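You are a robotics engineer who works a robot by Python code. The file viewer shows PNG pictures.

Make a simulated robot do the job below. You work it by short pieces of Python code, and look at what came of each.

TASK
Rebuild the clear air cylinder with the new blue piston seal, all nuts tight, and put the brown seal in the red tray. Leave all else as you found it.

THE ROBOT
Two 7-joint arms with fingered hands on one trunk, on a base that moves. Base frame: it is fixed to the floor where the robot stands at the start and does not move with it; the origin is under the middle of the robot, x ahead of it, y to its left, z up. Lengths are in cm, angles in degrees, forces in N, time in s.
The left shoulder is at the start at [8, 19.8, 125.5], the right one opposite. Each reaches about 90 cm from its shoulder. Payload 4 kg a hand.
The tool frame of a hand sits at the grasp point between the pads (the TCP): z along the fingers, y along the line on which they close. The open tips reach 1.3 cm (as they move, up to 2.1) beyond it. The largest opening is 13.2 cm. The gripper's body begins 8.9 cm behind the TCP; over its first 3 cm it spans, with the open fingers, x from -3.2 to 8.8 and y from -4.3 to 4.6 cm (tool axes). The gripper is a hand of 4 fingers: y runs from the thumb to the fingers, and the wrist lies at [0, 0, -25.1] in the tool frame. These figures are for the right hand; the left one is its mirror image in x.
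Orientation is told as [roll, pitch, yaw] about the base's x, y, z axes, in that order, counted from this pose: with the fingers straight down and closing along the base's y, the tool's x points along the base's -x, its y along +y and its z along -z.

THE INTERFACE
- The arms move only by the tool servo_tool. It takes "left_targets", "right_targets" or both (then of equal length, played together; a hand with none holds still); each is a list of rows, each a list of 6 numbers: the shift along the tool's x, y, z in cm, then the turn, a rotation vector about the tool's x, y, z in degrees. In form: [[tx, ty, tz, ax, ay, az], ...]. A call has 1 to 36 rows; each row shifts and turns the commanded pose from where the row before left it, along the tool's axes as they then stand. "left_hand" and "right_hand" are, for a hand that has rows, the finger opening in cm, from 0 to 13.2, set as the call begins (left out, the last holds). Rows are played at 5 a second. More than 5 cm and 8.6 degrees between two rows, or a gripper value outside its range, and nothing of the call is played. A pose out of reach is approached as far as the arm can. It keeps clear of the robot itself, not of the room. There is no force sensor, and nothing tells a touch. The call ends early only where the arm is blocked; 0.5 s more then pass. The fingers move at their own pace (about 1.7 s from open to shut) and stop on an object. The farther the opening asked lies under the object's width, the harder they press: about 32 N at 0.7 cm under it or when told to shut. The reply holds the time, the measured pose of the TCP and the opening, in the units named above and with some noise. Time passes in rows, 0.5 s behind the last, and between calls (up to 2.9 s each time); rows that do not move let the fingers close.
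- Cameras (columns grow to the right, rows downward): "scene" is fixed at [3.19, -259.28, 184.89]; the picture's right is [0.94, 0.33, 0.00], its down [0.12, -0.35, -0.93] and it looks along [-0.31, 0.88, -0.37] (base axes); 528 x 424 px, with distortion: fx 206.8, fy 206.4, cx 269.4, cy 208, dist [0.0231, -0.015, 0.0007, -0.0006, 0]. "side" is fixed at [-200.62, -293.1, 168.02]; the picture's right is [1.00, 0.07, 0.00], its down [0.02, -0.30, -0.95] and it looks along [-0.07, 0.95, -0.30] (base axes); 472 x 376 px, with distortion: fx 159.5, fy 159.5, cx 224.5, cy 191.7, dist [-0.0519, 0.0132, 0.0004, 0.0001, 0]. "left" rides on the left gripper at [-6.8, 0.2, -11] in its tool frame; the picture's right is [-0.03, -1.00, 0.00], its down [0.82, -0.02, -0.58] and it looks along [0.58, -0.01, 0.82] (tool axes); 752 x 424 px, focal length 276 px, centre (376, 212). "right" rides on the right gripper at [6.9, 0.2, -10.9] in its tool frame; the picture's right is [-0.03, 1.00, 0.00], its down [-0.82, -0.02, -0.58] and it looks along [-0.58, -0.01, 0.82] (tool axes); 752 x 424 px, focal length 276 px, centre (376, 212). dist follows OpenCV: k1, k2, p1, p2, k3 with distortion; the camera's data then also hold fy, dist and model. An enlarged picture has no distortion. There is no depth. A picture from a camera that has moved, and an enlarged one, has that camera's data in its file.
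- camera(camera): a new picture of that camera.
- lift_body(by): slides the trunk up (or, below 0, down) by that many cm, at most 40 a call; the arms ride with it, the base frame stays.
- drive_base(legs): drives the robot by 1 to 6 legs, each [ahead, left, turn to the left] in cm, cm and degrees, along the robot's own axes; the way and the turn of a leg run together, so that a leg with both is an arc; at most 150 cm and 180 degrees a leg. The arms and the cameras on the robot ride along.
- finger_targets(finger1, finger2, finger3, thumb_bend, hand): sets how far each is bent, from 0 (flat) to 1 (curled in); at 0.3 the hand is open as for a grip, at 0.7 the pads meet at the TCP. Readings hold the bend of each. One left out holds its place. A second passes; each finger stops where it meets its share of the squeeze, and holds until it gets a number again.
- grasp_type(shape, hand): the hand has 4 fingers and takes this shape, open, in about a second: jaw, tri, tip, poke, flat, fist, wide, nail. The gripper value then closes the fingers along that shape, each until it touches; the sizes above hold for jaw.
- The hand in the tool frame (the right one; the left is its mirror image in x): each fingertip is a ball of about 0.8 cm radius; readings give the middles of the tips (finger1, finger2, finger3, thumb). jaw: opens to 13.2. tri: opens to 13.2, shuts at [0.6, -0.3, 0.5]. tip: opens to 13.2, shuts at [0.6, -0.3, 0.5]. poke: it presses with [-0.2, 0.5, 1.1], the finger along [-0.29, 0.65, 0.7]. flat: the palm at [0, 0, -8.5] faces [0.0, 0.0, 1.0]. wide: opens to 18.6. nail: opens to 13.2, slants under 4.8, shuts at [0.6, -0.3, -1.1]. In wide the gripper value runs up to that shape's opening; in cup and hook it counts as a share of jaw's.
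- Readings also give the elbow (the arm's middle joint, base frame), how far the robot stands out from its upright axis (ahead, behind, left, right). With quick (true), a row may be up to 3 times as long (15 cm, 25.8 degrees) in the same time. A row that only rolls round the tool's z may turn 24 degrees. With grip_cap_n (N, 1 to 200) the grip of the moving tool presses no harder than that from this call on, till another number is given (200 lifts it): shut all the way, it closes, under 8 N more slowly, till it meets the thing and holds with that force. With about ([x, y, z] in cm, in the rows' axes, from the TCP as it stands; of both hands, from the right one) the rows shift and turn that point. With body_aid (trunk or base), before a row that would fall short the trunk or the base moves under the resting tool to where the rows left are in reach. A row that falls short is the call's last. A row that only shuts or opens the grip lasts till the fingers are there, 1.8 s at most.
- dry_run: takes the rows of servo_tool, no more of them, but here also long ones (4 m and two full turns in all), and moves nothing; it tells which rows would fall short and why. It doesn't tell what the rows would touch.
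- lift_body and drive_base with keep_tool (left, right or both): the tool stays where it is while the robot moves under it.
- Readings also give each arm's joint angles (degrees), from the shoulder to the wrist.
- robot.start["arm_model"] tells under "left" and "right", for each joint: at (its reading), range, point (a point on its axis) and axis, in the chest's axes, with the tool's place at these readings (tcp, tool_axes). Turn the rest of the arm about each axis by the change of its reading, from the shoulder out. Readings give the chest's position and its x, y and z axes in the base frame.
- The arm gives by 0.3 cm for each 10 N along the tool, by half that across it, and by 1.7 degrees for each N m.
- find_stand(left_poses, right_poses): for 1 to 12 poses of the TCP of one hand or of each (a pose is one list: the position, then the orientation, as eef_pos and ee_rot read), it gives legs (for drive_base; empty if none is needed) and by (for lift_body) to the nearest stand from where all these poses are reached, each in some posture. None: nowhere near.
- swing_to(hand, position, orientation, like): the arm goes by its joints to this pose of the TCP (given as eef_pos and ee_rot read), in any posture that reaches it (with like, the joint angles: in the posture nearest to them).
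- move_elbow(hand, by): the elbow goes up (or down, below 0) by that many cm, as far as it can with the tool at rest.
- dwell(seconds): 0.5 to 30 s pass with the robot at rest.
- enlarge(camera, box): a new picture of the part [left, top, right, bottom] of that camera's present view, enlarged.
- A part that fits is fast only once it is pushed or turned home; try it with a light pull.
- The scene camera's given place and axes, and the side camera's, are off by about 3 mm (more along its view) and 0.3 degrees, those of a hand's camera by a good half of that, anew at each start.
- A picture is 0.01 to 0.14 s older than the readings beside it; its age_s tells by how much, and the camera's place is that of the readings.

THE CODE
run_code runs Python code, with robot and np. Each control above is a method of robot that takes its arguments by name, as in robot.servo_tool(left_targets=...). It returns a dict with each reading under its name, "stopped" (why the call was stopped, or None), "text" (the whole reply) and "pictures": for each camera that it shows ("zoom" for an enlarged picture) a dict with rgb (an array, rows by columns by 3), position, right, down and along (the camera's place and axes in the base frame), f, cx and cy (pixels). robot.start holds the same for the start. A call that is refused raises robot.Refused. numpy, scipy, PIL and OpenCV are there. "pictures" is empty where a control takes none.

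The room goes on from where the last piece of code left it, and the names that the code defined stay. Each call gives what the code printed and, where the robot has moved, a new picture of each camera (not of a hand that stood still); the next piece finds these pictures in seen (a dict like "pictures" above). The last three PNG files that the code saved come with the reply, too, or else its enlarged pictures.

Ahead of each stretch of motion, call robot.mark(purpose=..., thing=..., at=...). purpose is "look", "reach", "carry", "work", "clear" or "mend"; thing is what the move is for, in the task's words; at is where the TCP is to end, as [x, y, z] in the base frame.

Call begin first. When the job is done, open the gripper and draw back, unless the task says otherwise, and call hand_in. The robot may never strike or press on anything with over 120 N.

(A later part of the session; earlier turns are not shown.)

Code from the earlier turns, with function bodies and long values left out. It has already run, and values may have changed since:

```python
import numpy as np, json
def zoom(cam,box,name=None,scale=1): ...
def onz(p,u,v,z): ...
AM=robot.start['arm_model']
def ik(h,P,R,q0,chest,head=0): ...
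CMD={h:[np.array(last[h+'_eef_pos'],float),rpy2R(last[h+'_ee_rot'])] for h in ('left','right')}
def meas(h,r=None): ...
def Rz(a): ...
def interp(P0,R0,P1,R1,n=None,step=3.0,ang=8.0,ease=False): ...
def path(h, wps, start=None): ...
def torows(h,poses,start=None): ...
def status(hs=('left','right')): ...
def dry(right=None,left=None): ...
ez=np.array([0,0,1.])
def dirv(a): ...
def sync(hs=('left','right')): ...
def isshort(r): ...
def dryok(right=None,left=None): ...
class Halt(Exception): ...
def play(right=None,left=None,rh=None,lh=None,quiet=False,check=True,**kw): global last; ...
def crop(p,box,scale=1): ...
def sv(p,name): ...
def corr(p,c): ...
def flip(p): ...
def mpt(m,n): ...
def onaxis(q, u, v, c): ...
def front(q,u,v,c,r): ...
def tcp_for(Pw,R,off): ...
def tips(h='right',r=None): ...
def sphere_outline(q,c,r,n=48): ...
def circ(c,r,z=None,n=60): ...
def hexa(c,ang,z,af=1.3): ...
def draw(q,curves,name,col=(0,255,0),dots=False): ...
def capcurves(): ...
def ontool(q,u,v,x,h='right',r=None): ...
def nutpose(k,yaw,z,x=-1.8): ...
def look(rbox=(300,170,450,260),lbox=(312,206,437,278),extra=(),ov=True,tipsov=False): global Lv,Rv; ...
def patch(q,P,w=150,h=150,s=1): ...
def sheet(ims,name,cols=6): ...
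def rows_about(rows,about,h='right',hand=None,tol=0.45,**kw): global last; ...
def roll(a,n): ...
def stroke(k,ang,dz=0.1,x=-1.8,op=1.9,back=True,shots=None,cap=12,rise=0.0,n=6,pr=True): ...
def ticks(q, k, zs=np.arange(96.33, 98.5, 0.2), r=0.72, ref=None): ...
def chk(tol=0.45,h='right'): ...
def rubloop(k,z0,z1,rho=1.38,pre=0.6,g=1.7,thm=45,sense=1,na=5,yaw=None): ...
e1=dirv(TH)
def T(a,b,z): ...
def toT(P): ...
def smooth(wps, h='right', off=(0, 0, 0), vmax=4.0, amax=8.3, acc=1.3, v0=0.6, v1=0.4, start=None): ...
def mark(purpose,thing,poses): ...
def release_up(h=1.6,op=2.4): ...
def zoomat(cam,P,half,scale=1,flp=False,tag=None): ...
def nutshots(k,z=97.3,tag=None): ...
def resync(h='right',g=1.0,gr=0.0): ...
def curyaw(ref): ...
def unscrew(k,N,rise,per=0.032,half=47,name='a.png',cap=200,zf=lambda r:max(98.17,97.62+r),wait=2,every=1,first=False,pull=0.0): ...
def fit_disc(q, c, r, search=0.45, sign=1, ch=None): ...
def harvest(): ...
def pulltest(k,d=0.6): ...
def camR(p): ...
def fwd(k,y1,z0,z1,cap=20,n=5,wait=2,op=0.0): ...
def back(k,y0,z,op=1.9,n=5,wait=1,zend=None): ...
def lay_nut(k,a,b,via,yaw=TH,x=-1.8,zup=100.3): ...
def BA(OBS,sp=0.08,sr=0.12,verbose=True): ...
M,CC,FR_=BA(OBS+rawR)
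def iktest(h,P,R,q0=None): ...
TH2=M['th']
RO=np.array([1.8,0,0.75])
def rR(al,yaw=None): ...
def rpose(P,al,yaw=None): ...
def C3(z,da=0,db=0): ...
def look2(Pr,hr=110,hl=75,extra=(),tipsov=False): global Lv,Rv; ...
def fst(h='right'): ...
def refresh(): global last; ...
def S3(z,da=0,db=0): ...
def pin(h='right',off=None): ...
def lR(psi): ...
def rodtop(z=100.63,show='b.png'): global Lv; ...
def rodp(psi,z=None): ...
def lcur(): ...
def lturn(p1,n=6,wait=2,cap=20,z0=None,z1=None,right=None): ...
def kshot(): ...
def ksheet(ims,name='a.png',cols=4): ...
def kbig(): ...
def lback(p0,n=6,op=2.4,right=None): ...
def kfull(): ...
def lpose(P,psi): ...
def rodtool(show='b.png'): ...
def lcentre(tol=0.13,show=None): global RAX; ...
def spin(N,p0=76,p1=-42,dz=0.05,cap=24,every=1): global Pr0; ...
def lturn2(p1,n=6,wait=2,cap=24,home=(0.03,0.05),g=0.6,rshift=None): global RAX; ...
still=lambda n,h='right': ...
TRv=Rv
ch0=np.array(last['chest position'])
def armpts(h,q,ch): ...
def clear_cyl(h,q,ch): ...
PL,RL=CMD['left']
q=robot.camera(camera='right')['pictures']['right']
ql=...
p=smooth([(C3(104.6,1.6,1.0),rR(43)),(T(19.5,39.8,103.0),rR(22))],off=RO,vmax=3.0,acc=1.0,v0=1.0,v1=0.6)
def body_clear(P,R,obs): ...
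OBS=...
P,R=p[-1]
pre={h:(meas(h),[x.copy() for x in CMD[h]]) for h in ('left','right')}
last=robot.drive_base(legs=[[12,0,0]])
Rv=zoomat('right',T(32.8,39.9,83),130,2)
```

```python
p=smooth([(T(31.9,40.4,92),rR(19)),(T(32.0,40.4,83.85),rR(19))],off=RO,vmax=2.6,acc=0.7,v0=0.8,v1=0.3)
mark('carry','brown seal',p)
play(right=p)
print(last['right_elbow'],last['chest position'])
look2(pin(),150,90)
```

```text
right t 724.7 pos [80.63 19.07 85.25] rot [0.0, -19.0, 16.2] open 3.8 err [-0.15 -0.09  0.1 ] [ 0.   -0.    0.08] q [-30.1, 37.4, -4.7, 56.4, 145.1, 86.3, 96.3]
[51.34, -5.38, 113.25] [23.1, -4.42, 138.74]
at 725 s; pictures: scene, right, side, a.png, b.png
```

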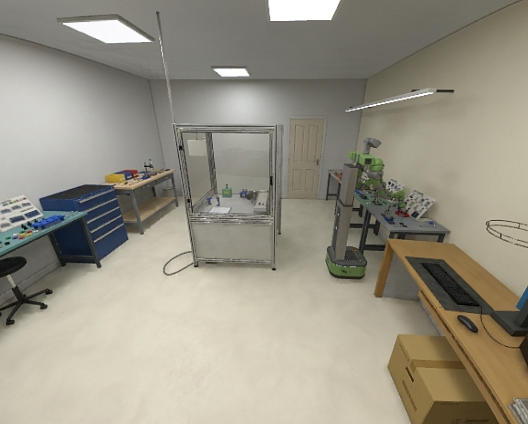

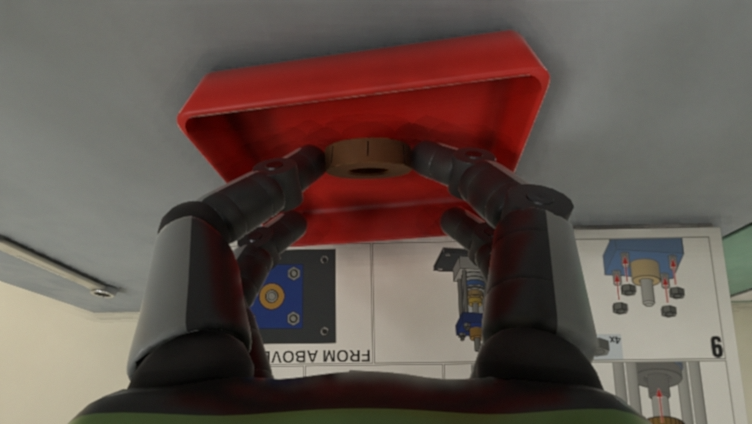

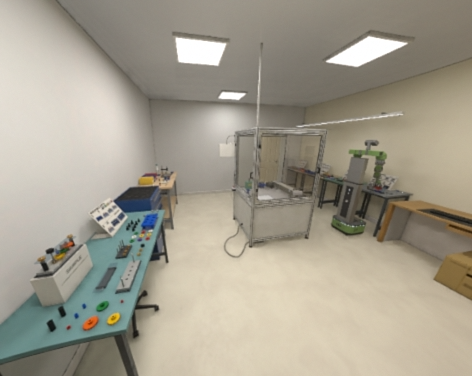

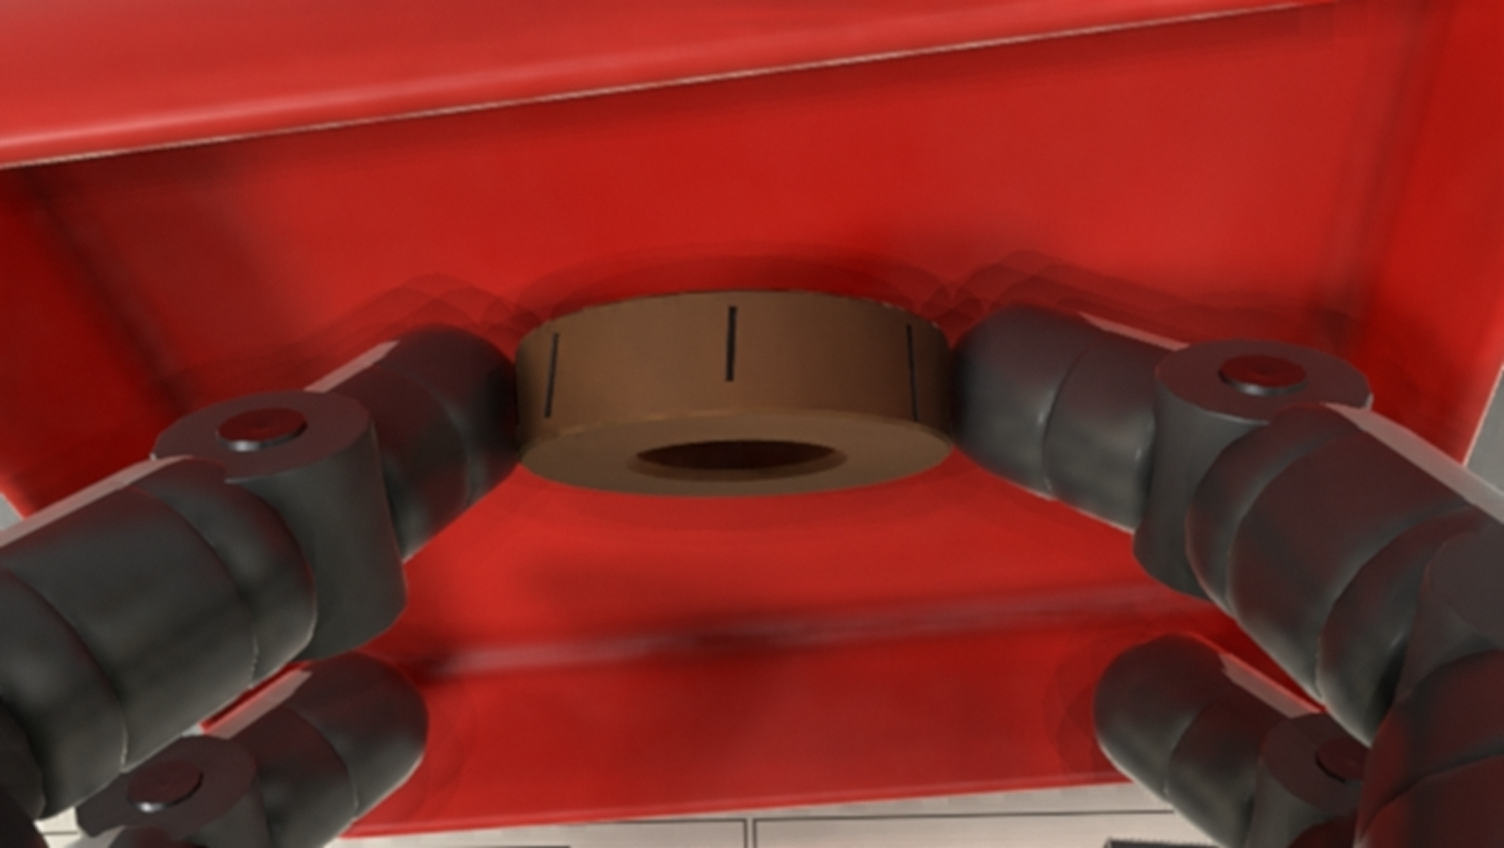

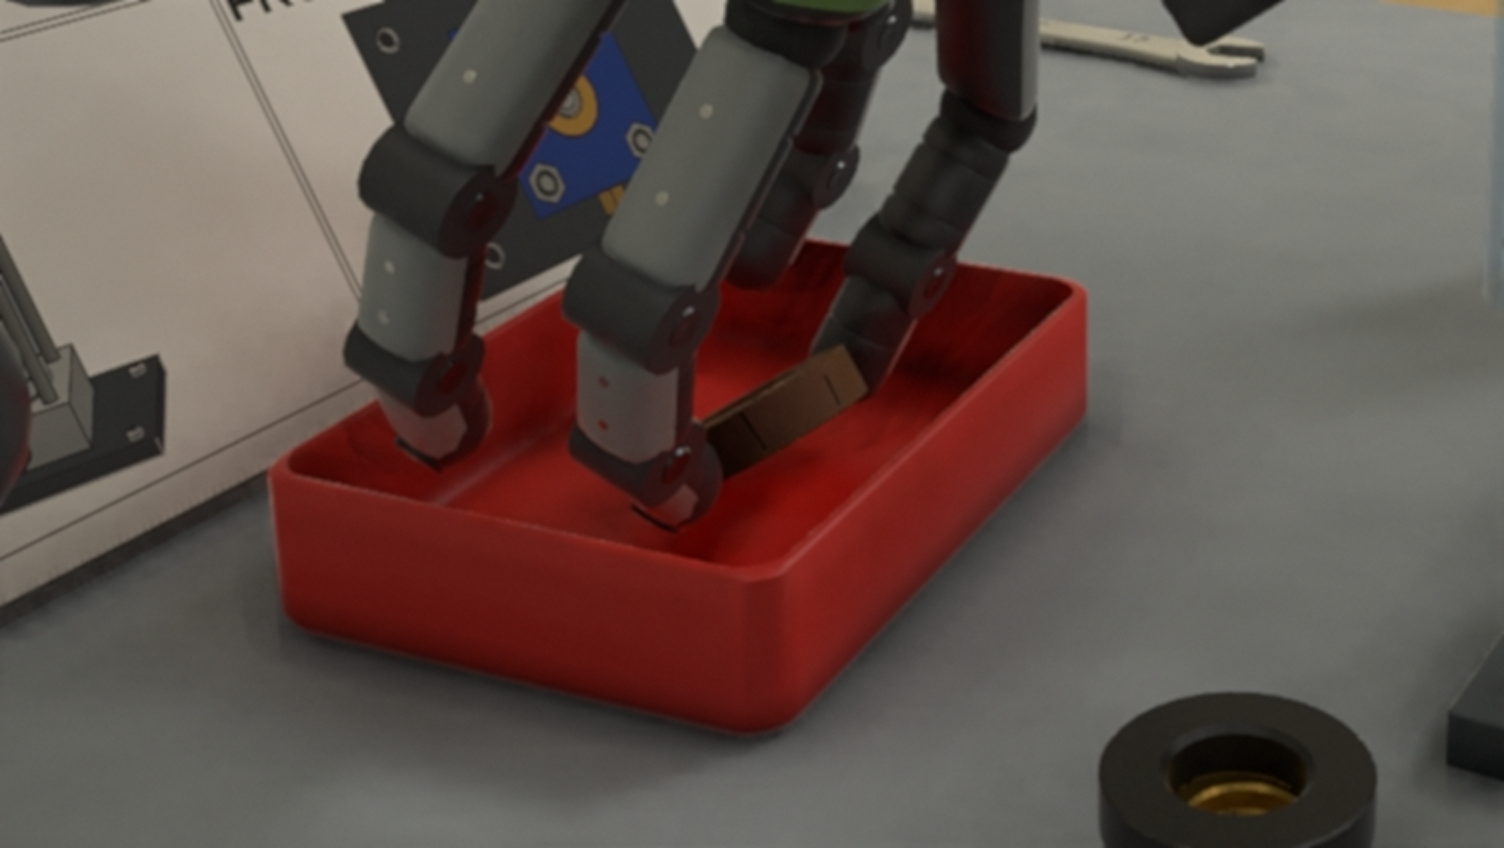

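```python
p=smooth([(T(31.9,40.4,83.25),rR(19))],off=RO,vmax=0.4,acc=0.3,v0=0.3,v1=0.2)
mark('carry','brown seal',p); play(right=p,quiet=True)
robot.mark(purpose='clear',thing='brown seal',at=[round(float(v),2) for v in CMD['right'][0]])
last=robot.finger_targets(finger1=0.51,thumb_bend=0.51,hand='right')
print(last['right_bend'],last['right_opening'])
YB=TH2+15
p=smooth([(T(31.6,40.2,87.5),rR(19)),(T(32,36,94),rR(23,TH2+2)),(T(36,22,97),rR(36,TH2+10)),(T(41,16.2,96.5),rR(45,YB)),(T(46.5,15.8,95.8),rR(50,YB))],off=RO,vmax=3.4,acc=1.0,v0=0.8,v1=0.5)
print(len(p),[body_clear(P,R,OBS)[0] for P,R in p])
mark('reach','blue seal',p); play(right=p)
print(last['right_elbow'],last['chest position'])
q=zoomat('left',T(32.5,40,83),90,2,True); draw(q,[],'b.png')
Rv=zoomat('right',T(53.3,18.2,82.65),130,2); draw(Rv,[circ(T(53.3,18.25,82.65),2.0)],'a.png')
```

```text
[0.52, 0.49, 0.49, 0.51] 6.26
15 [np.float64(4.4), np.float64(5.0), np.float64(5.8), np.float64(6.6), np.float64(7.1), np.float64(7.5), np.float64(7.8), np.float64(9.1), np.float64(9.9), np.float64(9.2), np.float64(9.5), np.float64(10.4), np.float64(11.3), np.float64(11.9), np.float64(12.2)]
DRY: right hand would fall short: row 11, 12, 13, 15 (row 11: joint 5 at its end (1 is at the shoulder); short by 1.1 cm and 2.0 degrees; another posture of the arm reaches the last pose; with body_aid the robot looks for a place from which the rows are in reach)
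right fingertips at the last pose, as now bent (base frame): [[97.9, 2.3, 96.1], [99.6, 3.9, 98.9], [104.0, -3.5, 98.9], [101.9, -4.4, 96.0]]
Traceback (most recent call last):
  File "code150", line 9, in <module>
    mark('reach','blue seal',p); play(right=p)
                                 ~~~~^^^^^^^^^
  File "code15", line 19, in play
    if check and not dryok(**{h:p[i:i+36] for h,p in tr.items()}): raise Halt('dry run')
                                                                   ^^^^^^^^^^^^^^^^^^^^^
Halt: dry run
at 727 s; pictures: scene, right, side
```

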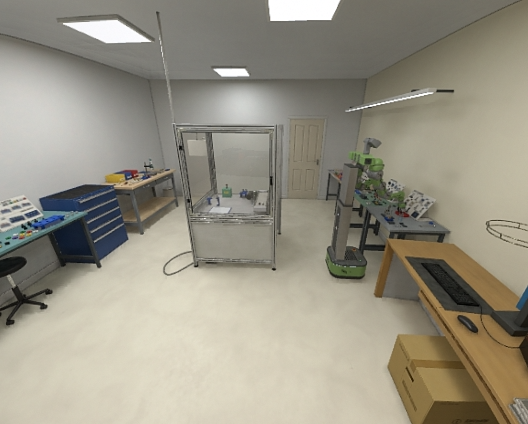

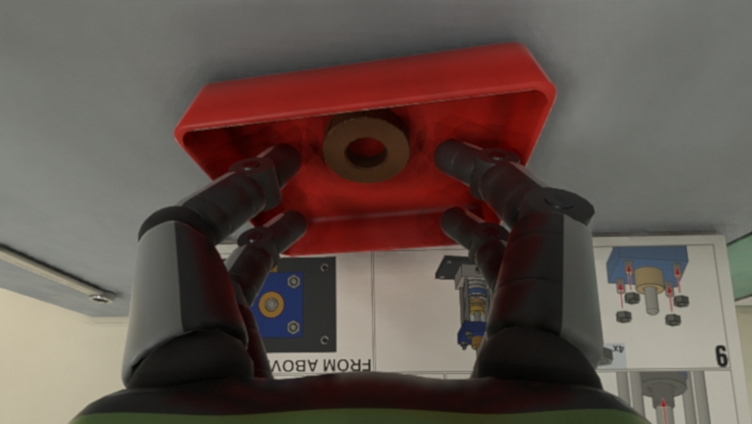

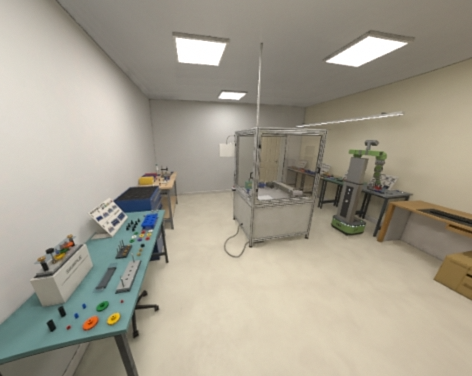

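```python
ch1=np.array(last['chest position']); q0=np.array(last['right_joint angles'])
for dy in (0,4,6,8,10,12,15):
    s=''
    for P,cz in ((T(46.5,16.2,95.8),139),(T(46.5,16.2,85.8),129),(T(53.3,18.25,82.5),129),(T(53.3,18.25,82.5),126)):
        ch=ch1.copy(); ch[2]=cz
        q,e=ik('right',*rpose(P,50,TH2+dy),q0,ch,16.1); s+=f' | e{e:.1f} {q.round(0)}'
    print(dy,s)
```

```text
0  | e0.0 [ -3.  26.   0.  76. 161.  62.  77.] | e0.0 [ -3.  26.   0.  76. 161.  62.  77.] | e0.0 [ -4.  47.  -8.  46. 164.  41.  87.] | e0.0 [ -4.  44.  -6.  53. 162.  49.  84.]
4  | e0.5 [ -2.  32. -12.  83. 164.  63.  71.] | e0.5 [ -2.  32. -12.  83. 164.  63.  71.] | e1.4 [ -5.  48. -12.  50. 164.  42.  83.] | e1.0 [ -4.  47. -12.  58. 164.  50.  79.]
6  | e1.2 [ -2.  32. -12.  83. 164.  64.  69.] | e1.2 [ -2.  32. -12.  83. 164.  64.  69.] | e2.1 [ -5.  48. -12.  51. 164.  43.  82.] | e1.7 [ -4.  47. -12.  58. 164.  51.  77.]
8  | e1.9 [ -2.  33. -12.  84. 164.  65.  67.] | e1.9 [ -2.  33. -12.  84. 164.  65.  67.] | e2.9 [ -5.  47. -12.  52. 164.  44.  80.] | e2.5 [ -4.  47. -12.  59. 164.  52.  76.]
10  | e2.6 [ -2.  33. -12.  84. 164.  66.  65.] | e2.6 [ -2.  33. -12.  84. 164.  66.  65.] | e3.6 [ -5.  47. -12.  52. 164.  45.  79.] | e3.2 [ -5.  46. -12.  60. 164.  53.  74.]
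12  | e3.3 [ -2.  33. -12.  84. 164.  68.  63.] | e3.3 [ -2.  33. -12.  84. 164.  68.  63.] | e4.4 [ -5.  47. -12.  53. 164.  46.  77.] | e3.9 [ -5.  46. -12.  61. 164.  54.  72.]
15  | e4.3 [ -2.  33. -12.  85. 164.  70.  60.] | e4.3 [ -2.  33. -12.  85. 164.  70.  60.] | e5.5 [ -5.  47. -12.  55. 164.  48.  74.] | e5.0 [ -5.  46. -12.  62. 164.  56.  69.]
at 727 s; pictures: none, as the robot has not moved
```

```python
YB=TH2-0.5
p=smooth([(T(31.6,40.2,87.5),rR(19)),(T(32,36,94),rR(24)),(T(36,22,97),rR(39)),(T(41,16.8,96.8),rR(47,YB)),(T(45.5,16.4,96.3),rR(50,YB))],off=RO,vmax=3.4,acc=1.0,v0=0.8,v1=0.5)
print(len(p),[float(body_clear(P,R,OBS)[0]) for P,R in p])
mark('reach','blue seal',p); play(right=p)
print(last['right_elbow'],last['chest position'])
q=zoomat('left',T(32.5,40,83),90,2,True); draw(q,[],'b.png')
Rv=zoomat('right',T(53.3,18.2,82.65),170,2); draw(Rv,[circ(T(53.3,18.25,82.65),2.0),np.array([T(41.4,23.9,81.65),T(58,23.9,107)])],'a.png'); H1=Rv
pts,_,_=armpts('right',np.array(last['right_joint angles']),np.array(last['chest position'])-11*ez); print([toT(x).round(1) for x in pts[3:6]])
print(clear_cyl('right',np.array(last['right_joint angles']),np.array(last['chest position'])-11*ez))
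```

```text
15 [4.4, 5.0, 5.6, 6.4, 6.9, 7.3, 7.7, 8.2, 9.5, 9.0, 8.9, 9.5, 10.4, 10.9, 11.2]
right t 730.1 pos [99.57 -0.48 98.19] rot [-0.1, -49.8, 15.4] open 6.41 err [-0.06 -0.15  0.03] [-0.12  0.18 -0.3 ] q [-3.4, 22.5, 3.6, 79.7, 158.4, 65.6, 76.8]
[52.09, -15.9, 109.41] [23.15, -4.46, 138.76]
[array([-3.7, 15.1, 98.8]), array([ 6.6, 15.7, 98. ]), array([ 26.5,  16.8, 103.7])]
[15.7 11.6 13. ]
at 730 s; pictures: scene, right, side, b.png, a.png
```

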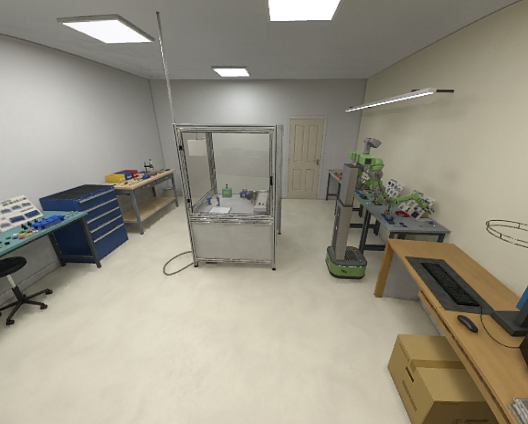

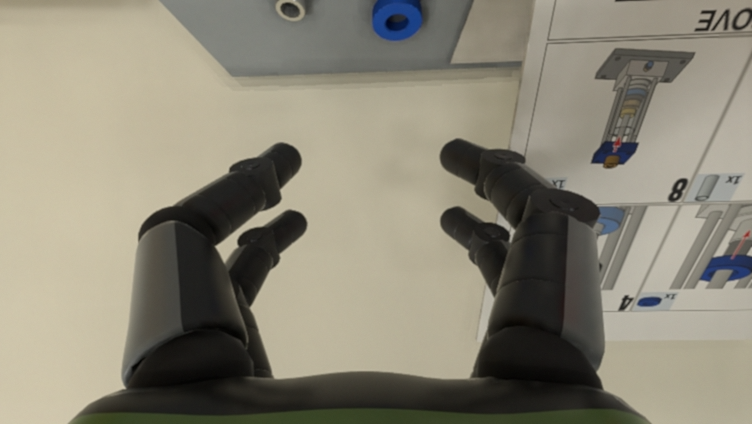

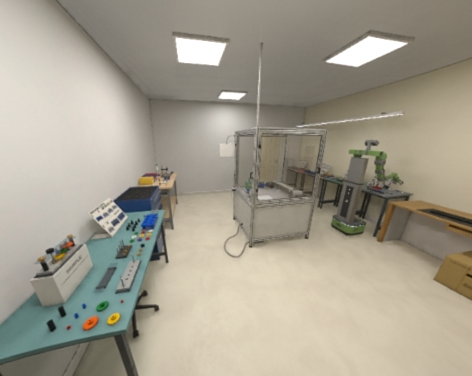

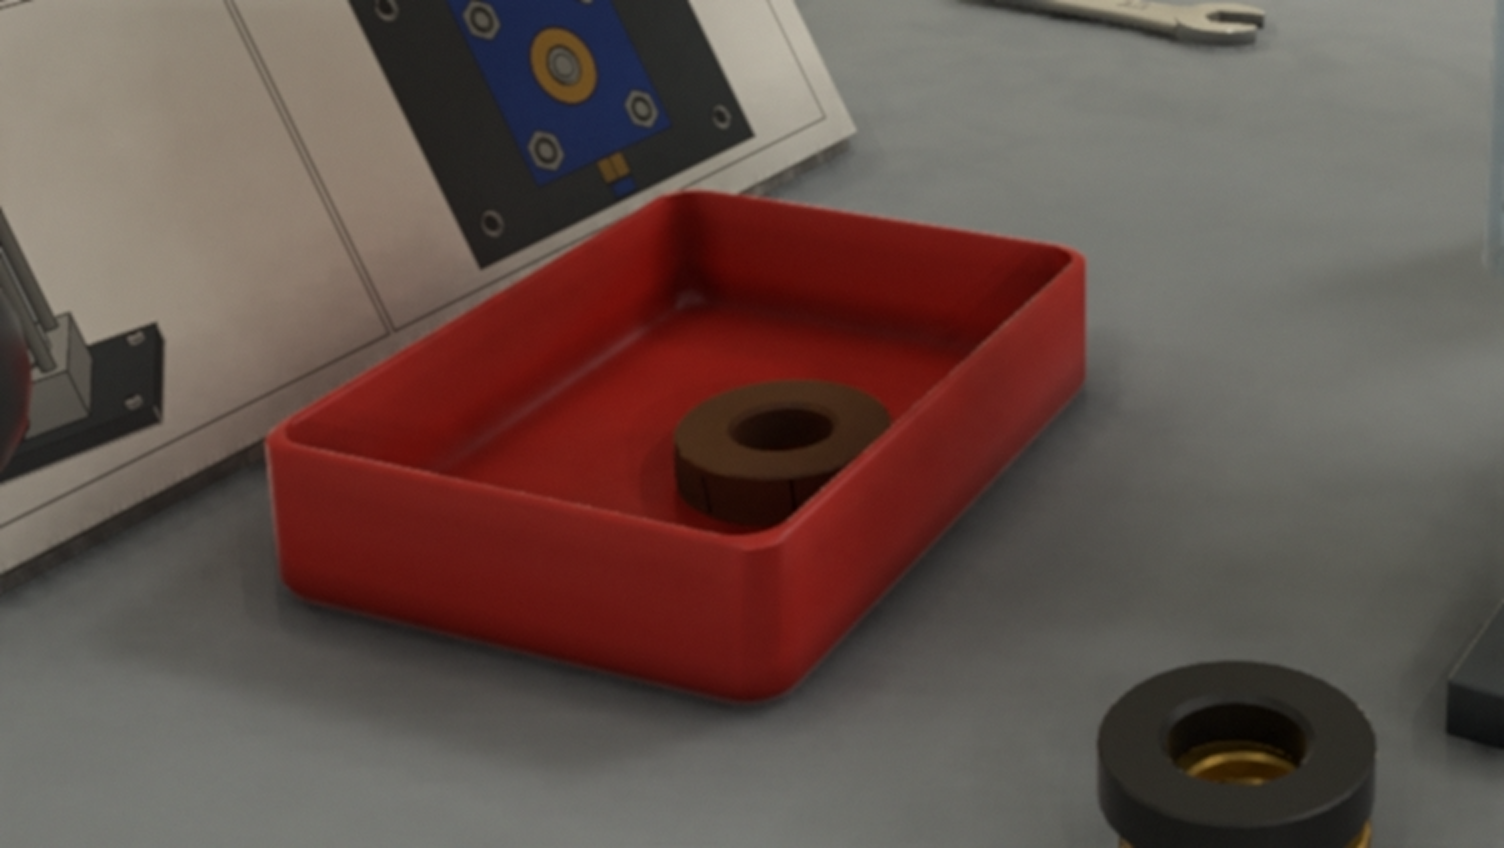

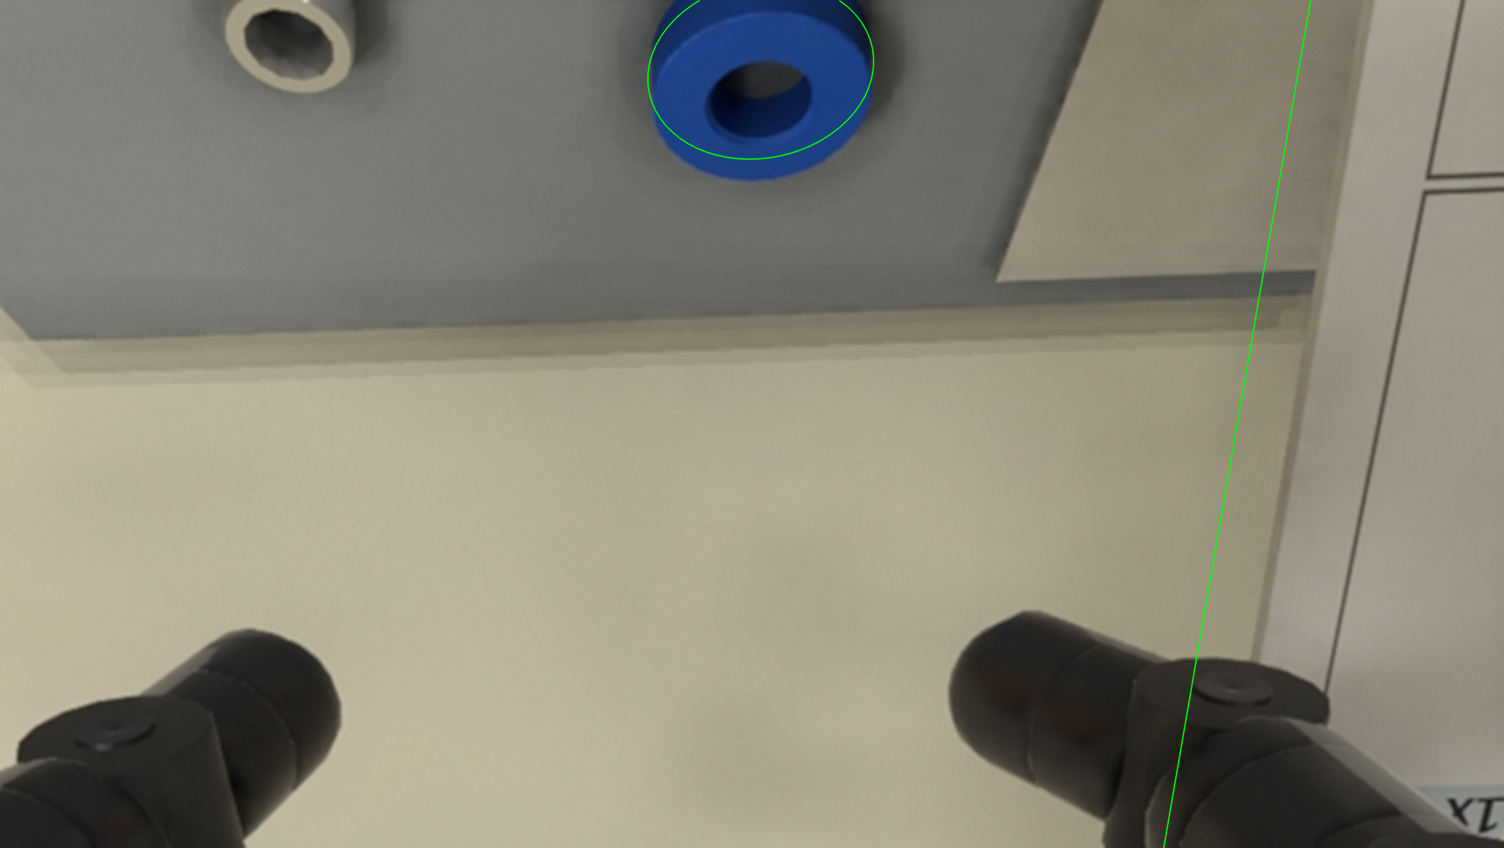

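```python
print('blue',toT(onz(H1,759,97,82.65)).round(2),'foot',toT(onz(H1,997,281,81.85)).round(2),toT(onz(H1,1100,2,81.85)).round(2))
robot.mark(purpose='reach',thing='blue seal',at=[round(float(v),2) for v in CMD['right'][0]-11*ez])
last=robot.lift_body(by=-11)
print(last['stopped'],last['chest position'])
dz=np.mean([meas(h)[0][2]-CMD[h][0][2] for h in ('left','right')]); print(dz)
for h in ('left','right'): CMD[h][0]=CMD[h][0]-11*ez
status()
Rv=zoomat('right',T(53.6,18.2,82.65),130,2); draw(Rv,[circ(T(53.7,18.25,82.65),2.0)],'a.png'); H2=Rv
```

```text
blue [53.75 18.26 82.65] foot [60.74 24.25 81.85] [52.9  24.18 81.85]
None [23.04, -4.48, 127.71]
-10.890485352439526
left t 731.9 pos [55.01 32.7  88.03] rot [-0.1, 39.9, 131.1] open 13.15 err [-0.26 -0.02  0.05] [ 0.1  -0.12  0.03] q [39.7, -33.1, 69.8, 69.8, 163.6, 145.7, -58.7]
right t 731.9 pos [99.4  -0.48 87.33] rot [0.0, -49.9, 15.5] open 6.41 err [-0.23 -0.15  0.17] [-0.03  0.1  -0.12] q [-3.4, 23.5, 1.5, 81.0, 158.3, 65.9, 76.7]
at 732 s; pictures: scene, right, left, side, a.png
```

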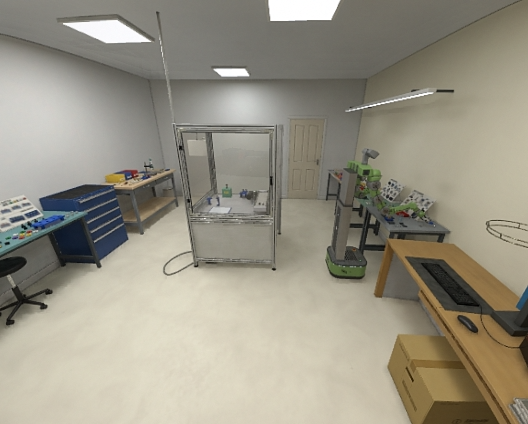

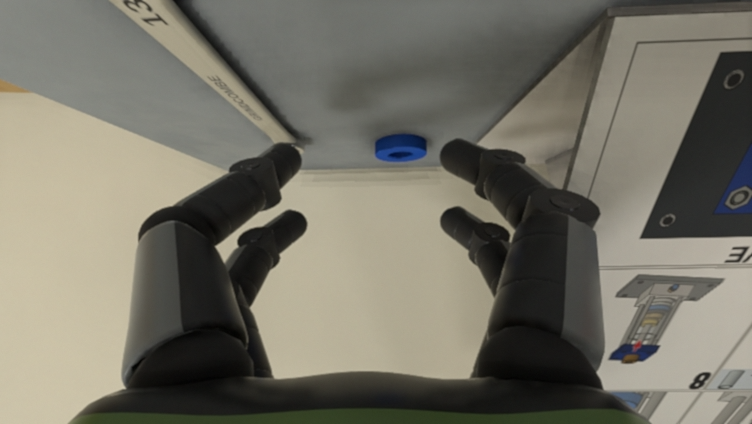

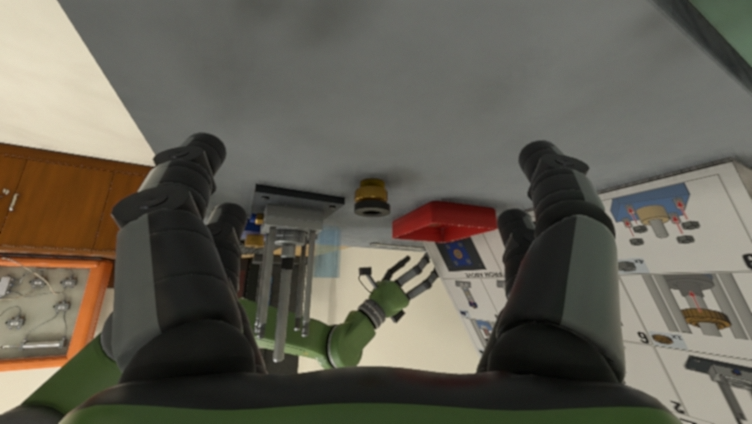

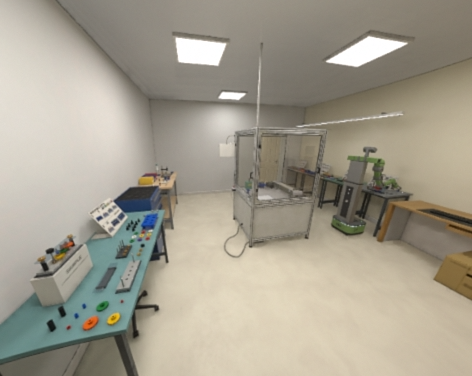

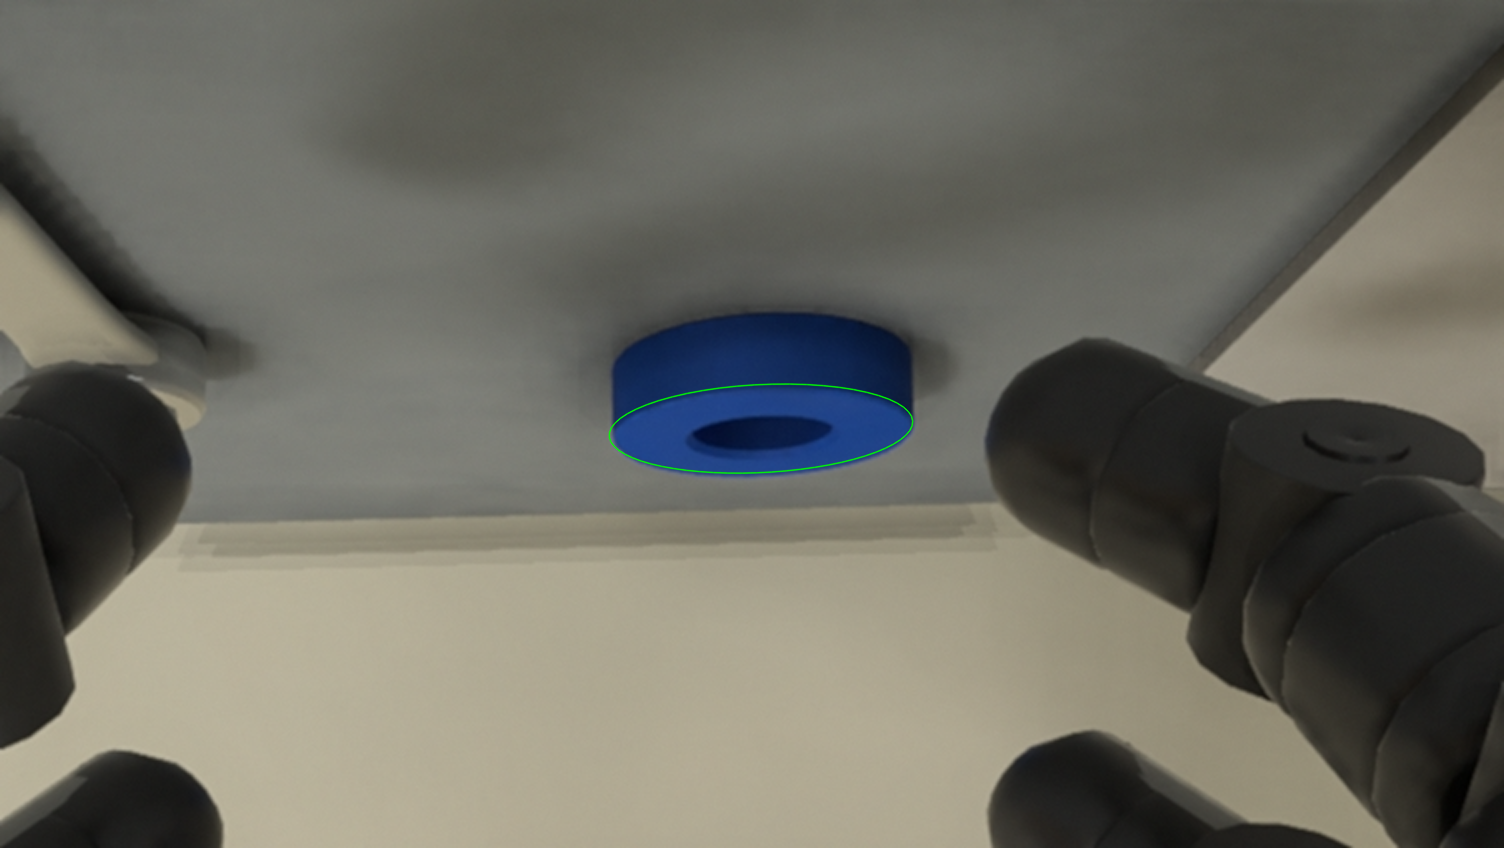

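```python
resync('right',0.7)
RB=rR(50,YB)
p=smooth([(T(50.5,17.3,84.5),RB),(T(53.0,18.1,83.5),RB),(T(53.8,18.25,82.85),RB)],off=RO,vmax=1.8,acc=0.6,v0=0.6,v1=0.25)
mark('reach','blue seal',p); play(right=p)
print(last['right_elbow'],last['chest position'])
Rv=zoomat('right',T(53.7,18.2,82.3),130,2); draw(Rv,[circ(T(53.7,18.25,82.65),2.0)],'a.png'); H3=Rv
zoom('scene',[404,204,434,226],'c.png',2)
q=zoomat('left',T(45,18,85),63,2,True); draw(q,[],'b.png')
```

```text
right t 733.9 pos [107.1    3.69  84.77] rot [0.1, -49.9, 15.4] open 6.41 err [ 0.02 -0.08  0.06] [ 0.04  0.11 -0.14] q [-4.8, 46.1, -7.0, 49.6, 161.5, 45.4, 86.9]
[59.57, -12.37, 105.19] [23.08, -4.45, 127.7]
at 734 s; pictures: scene, right, side, a.png, c.png, b.png
```

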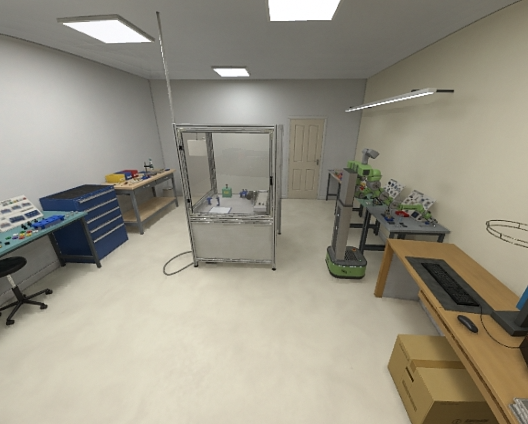

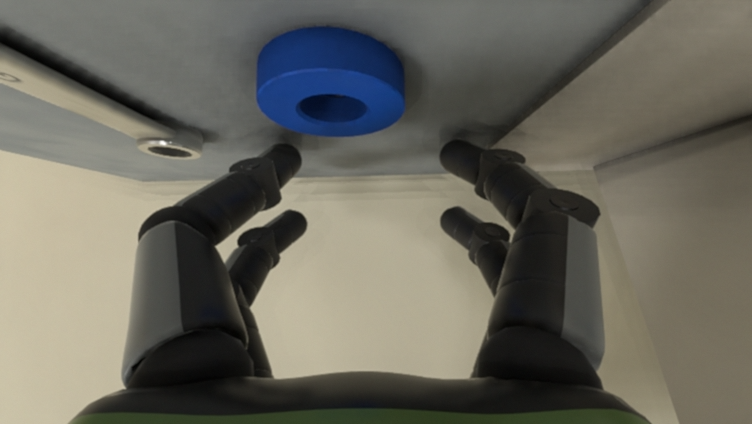

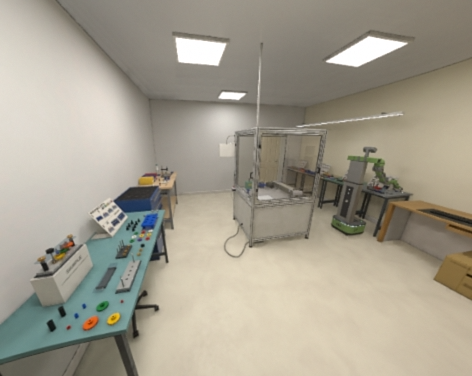

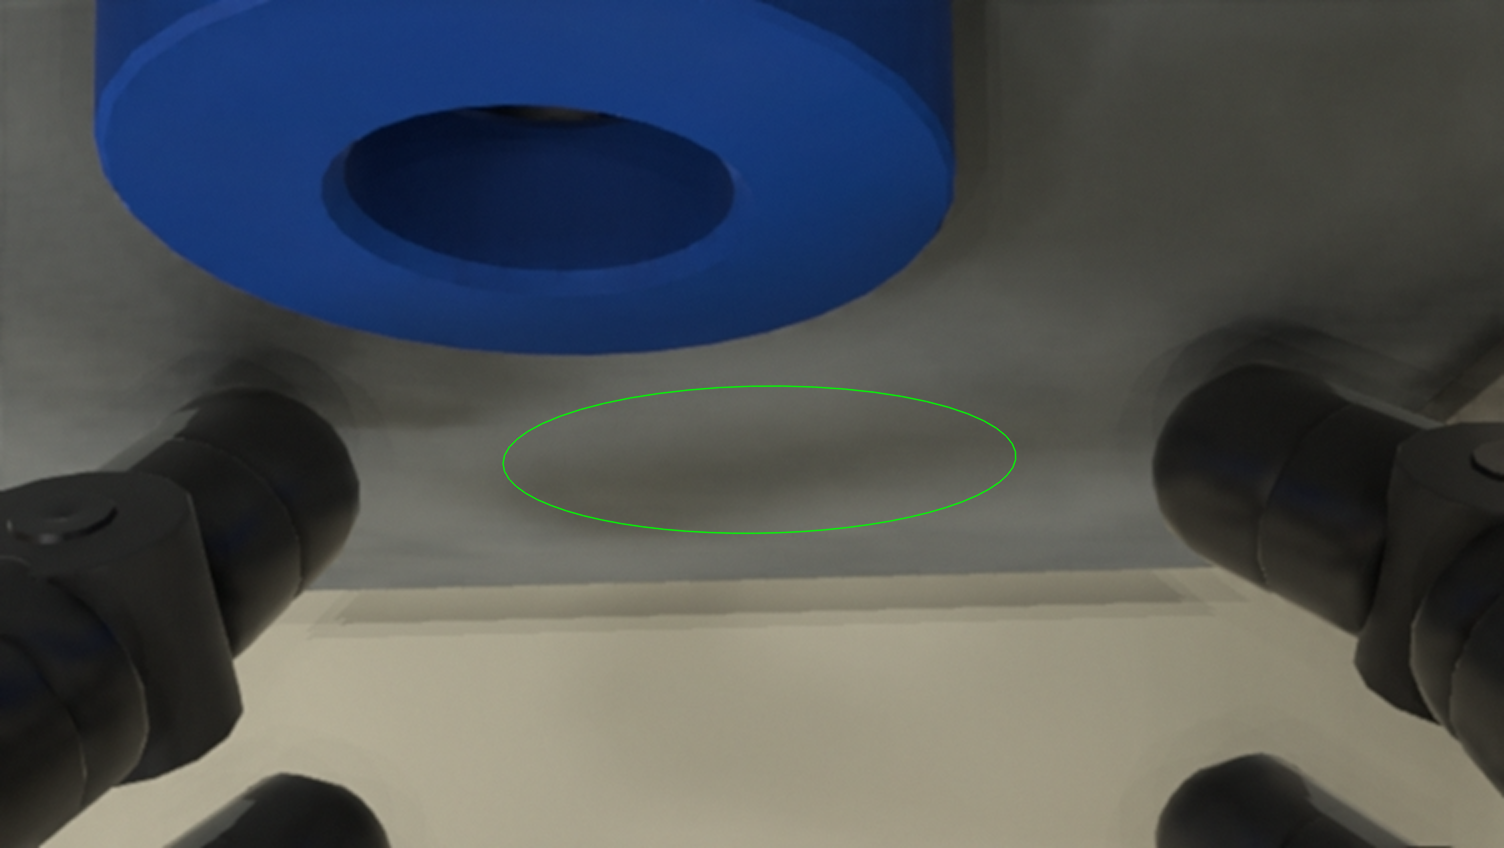

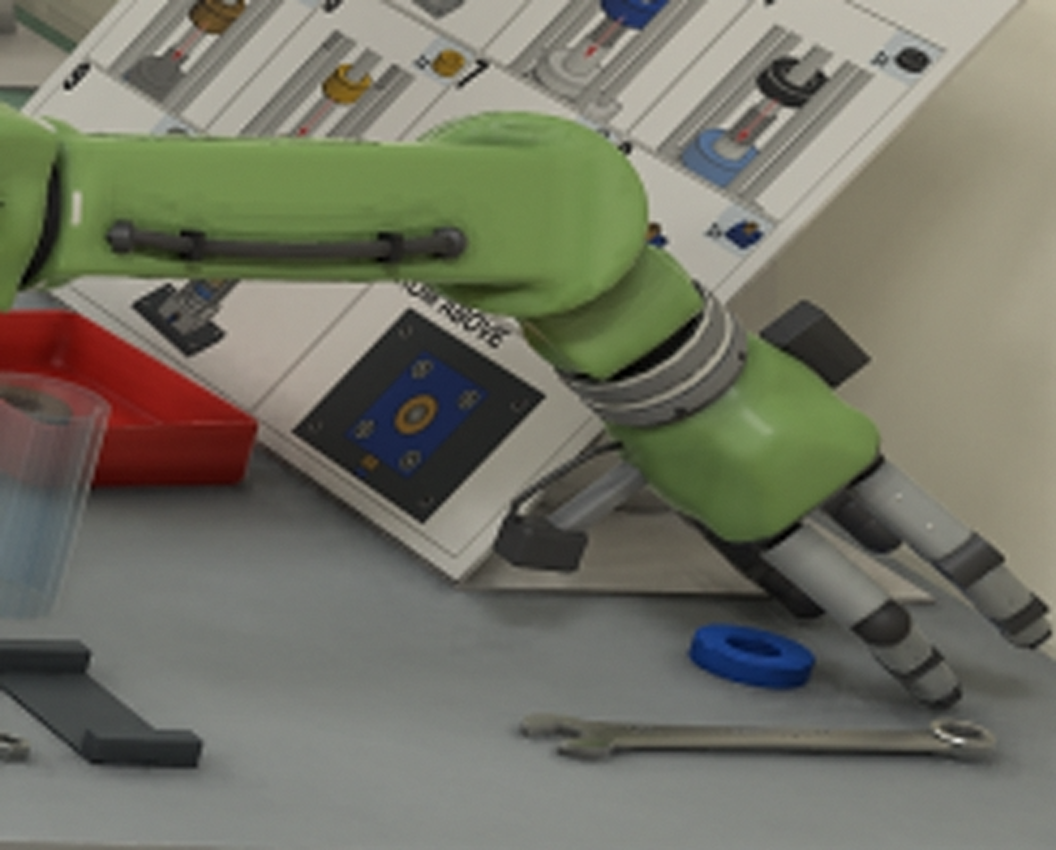

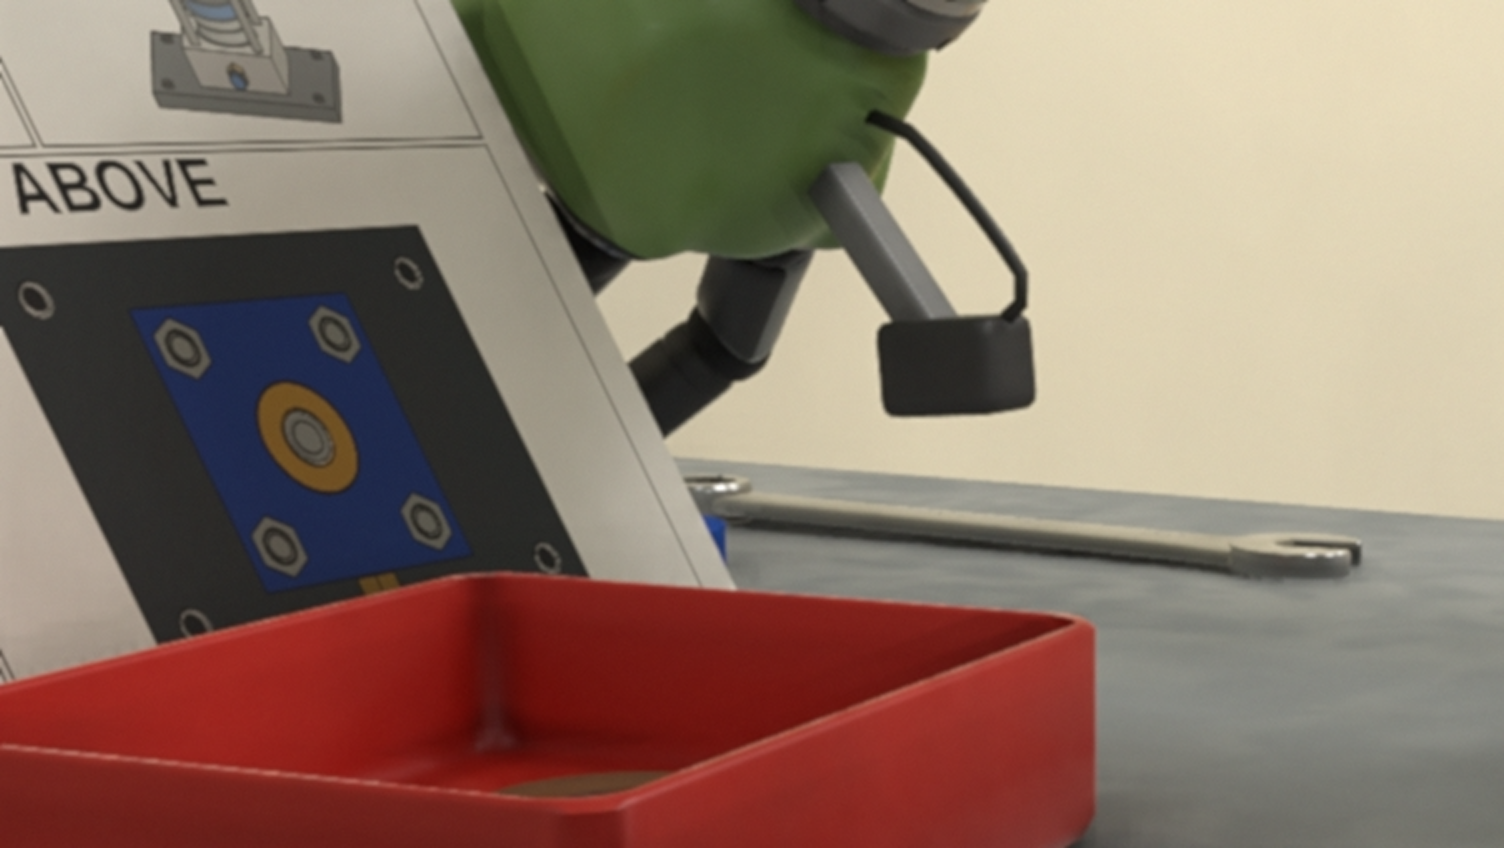

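```python
z=zoom('right',[210,0,470,147],None,2); H4=corr(z,CC['right']); draw(H4,[],'a.png')
# fit top circle: hole centre
print('H3 hole',toT(onz(H3,541,188,82.65)).round(2))
print('wrench ring before/after',toT(onz(H1,289,40,82.4)).round(1))
q=corr(robot.camera(camera='right')['pictures']['right'],CC['right'])
print(toT(onz(q,170,148,82.4)).round(1),'foot',toT(onz(q,650,15,81.85)).round(2),toT(onz(q,500,140,81.85)).round(2))
c=onz(H3,541,188,82.65)
draw(H4,[circ(c,1.98),circ(c,1.98,81.65)],'a.png')
zoom('scene',[366,182,440,232],'c.png',2)
```

```text
H3 hole [48.77 17.43 82.65]
wrench ring before/after [52.3 10.1 82.4]
[52.4  9.9 82.4] foot [46.81 24.3  81.85] [54.23 24.32 81.85]
at 734 s; pictures: a.png, c.png
```

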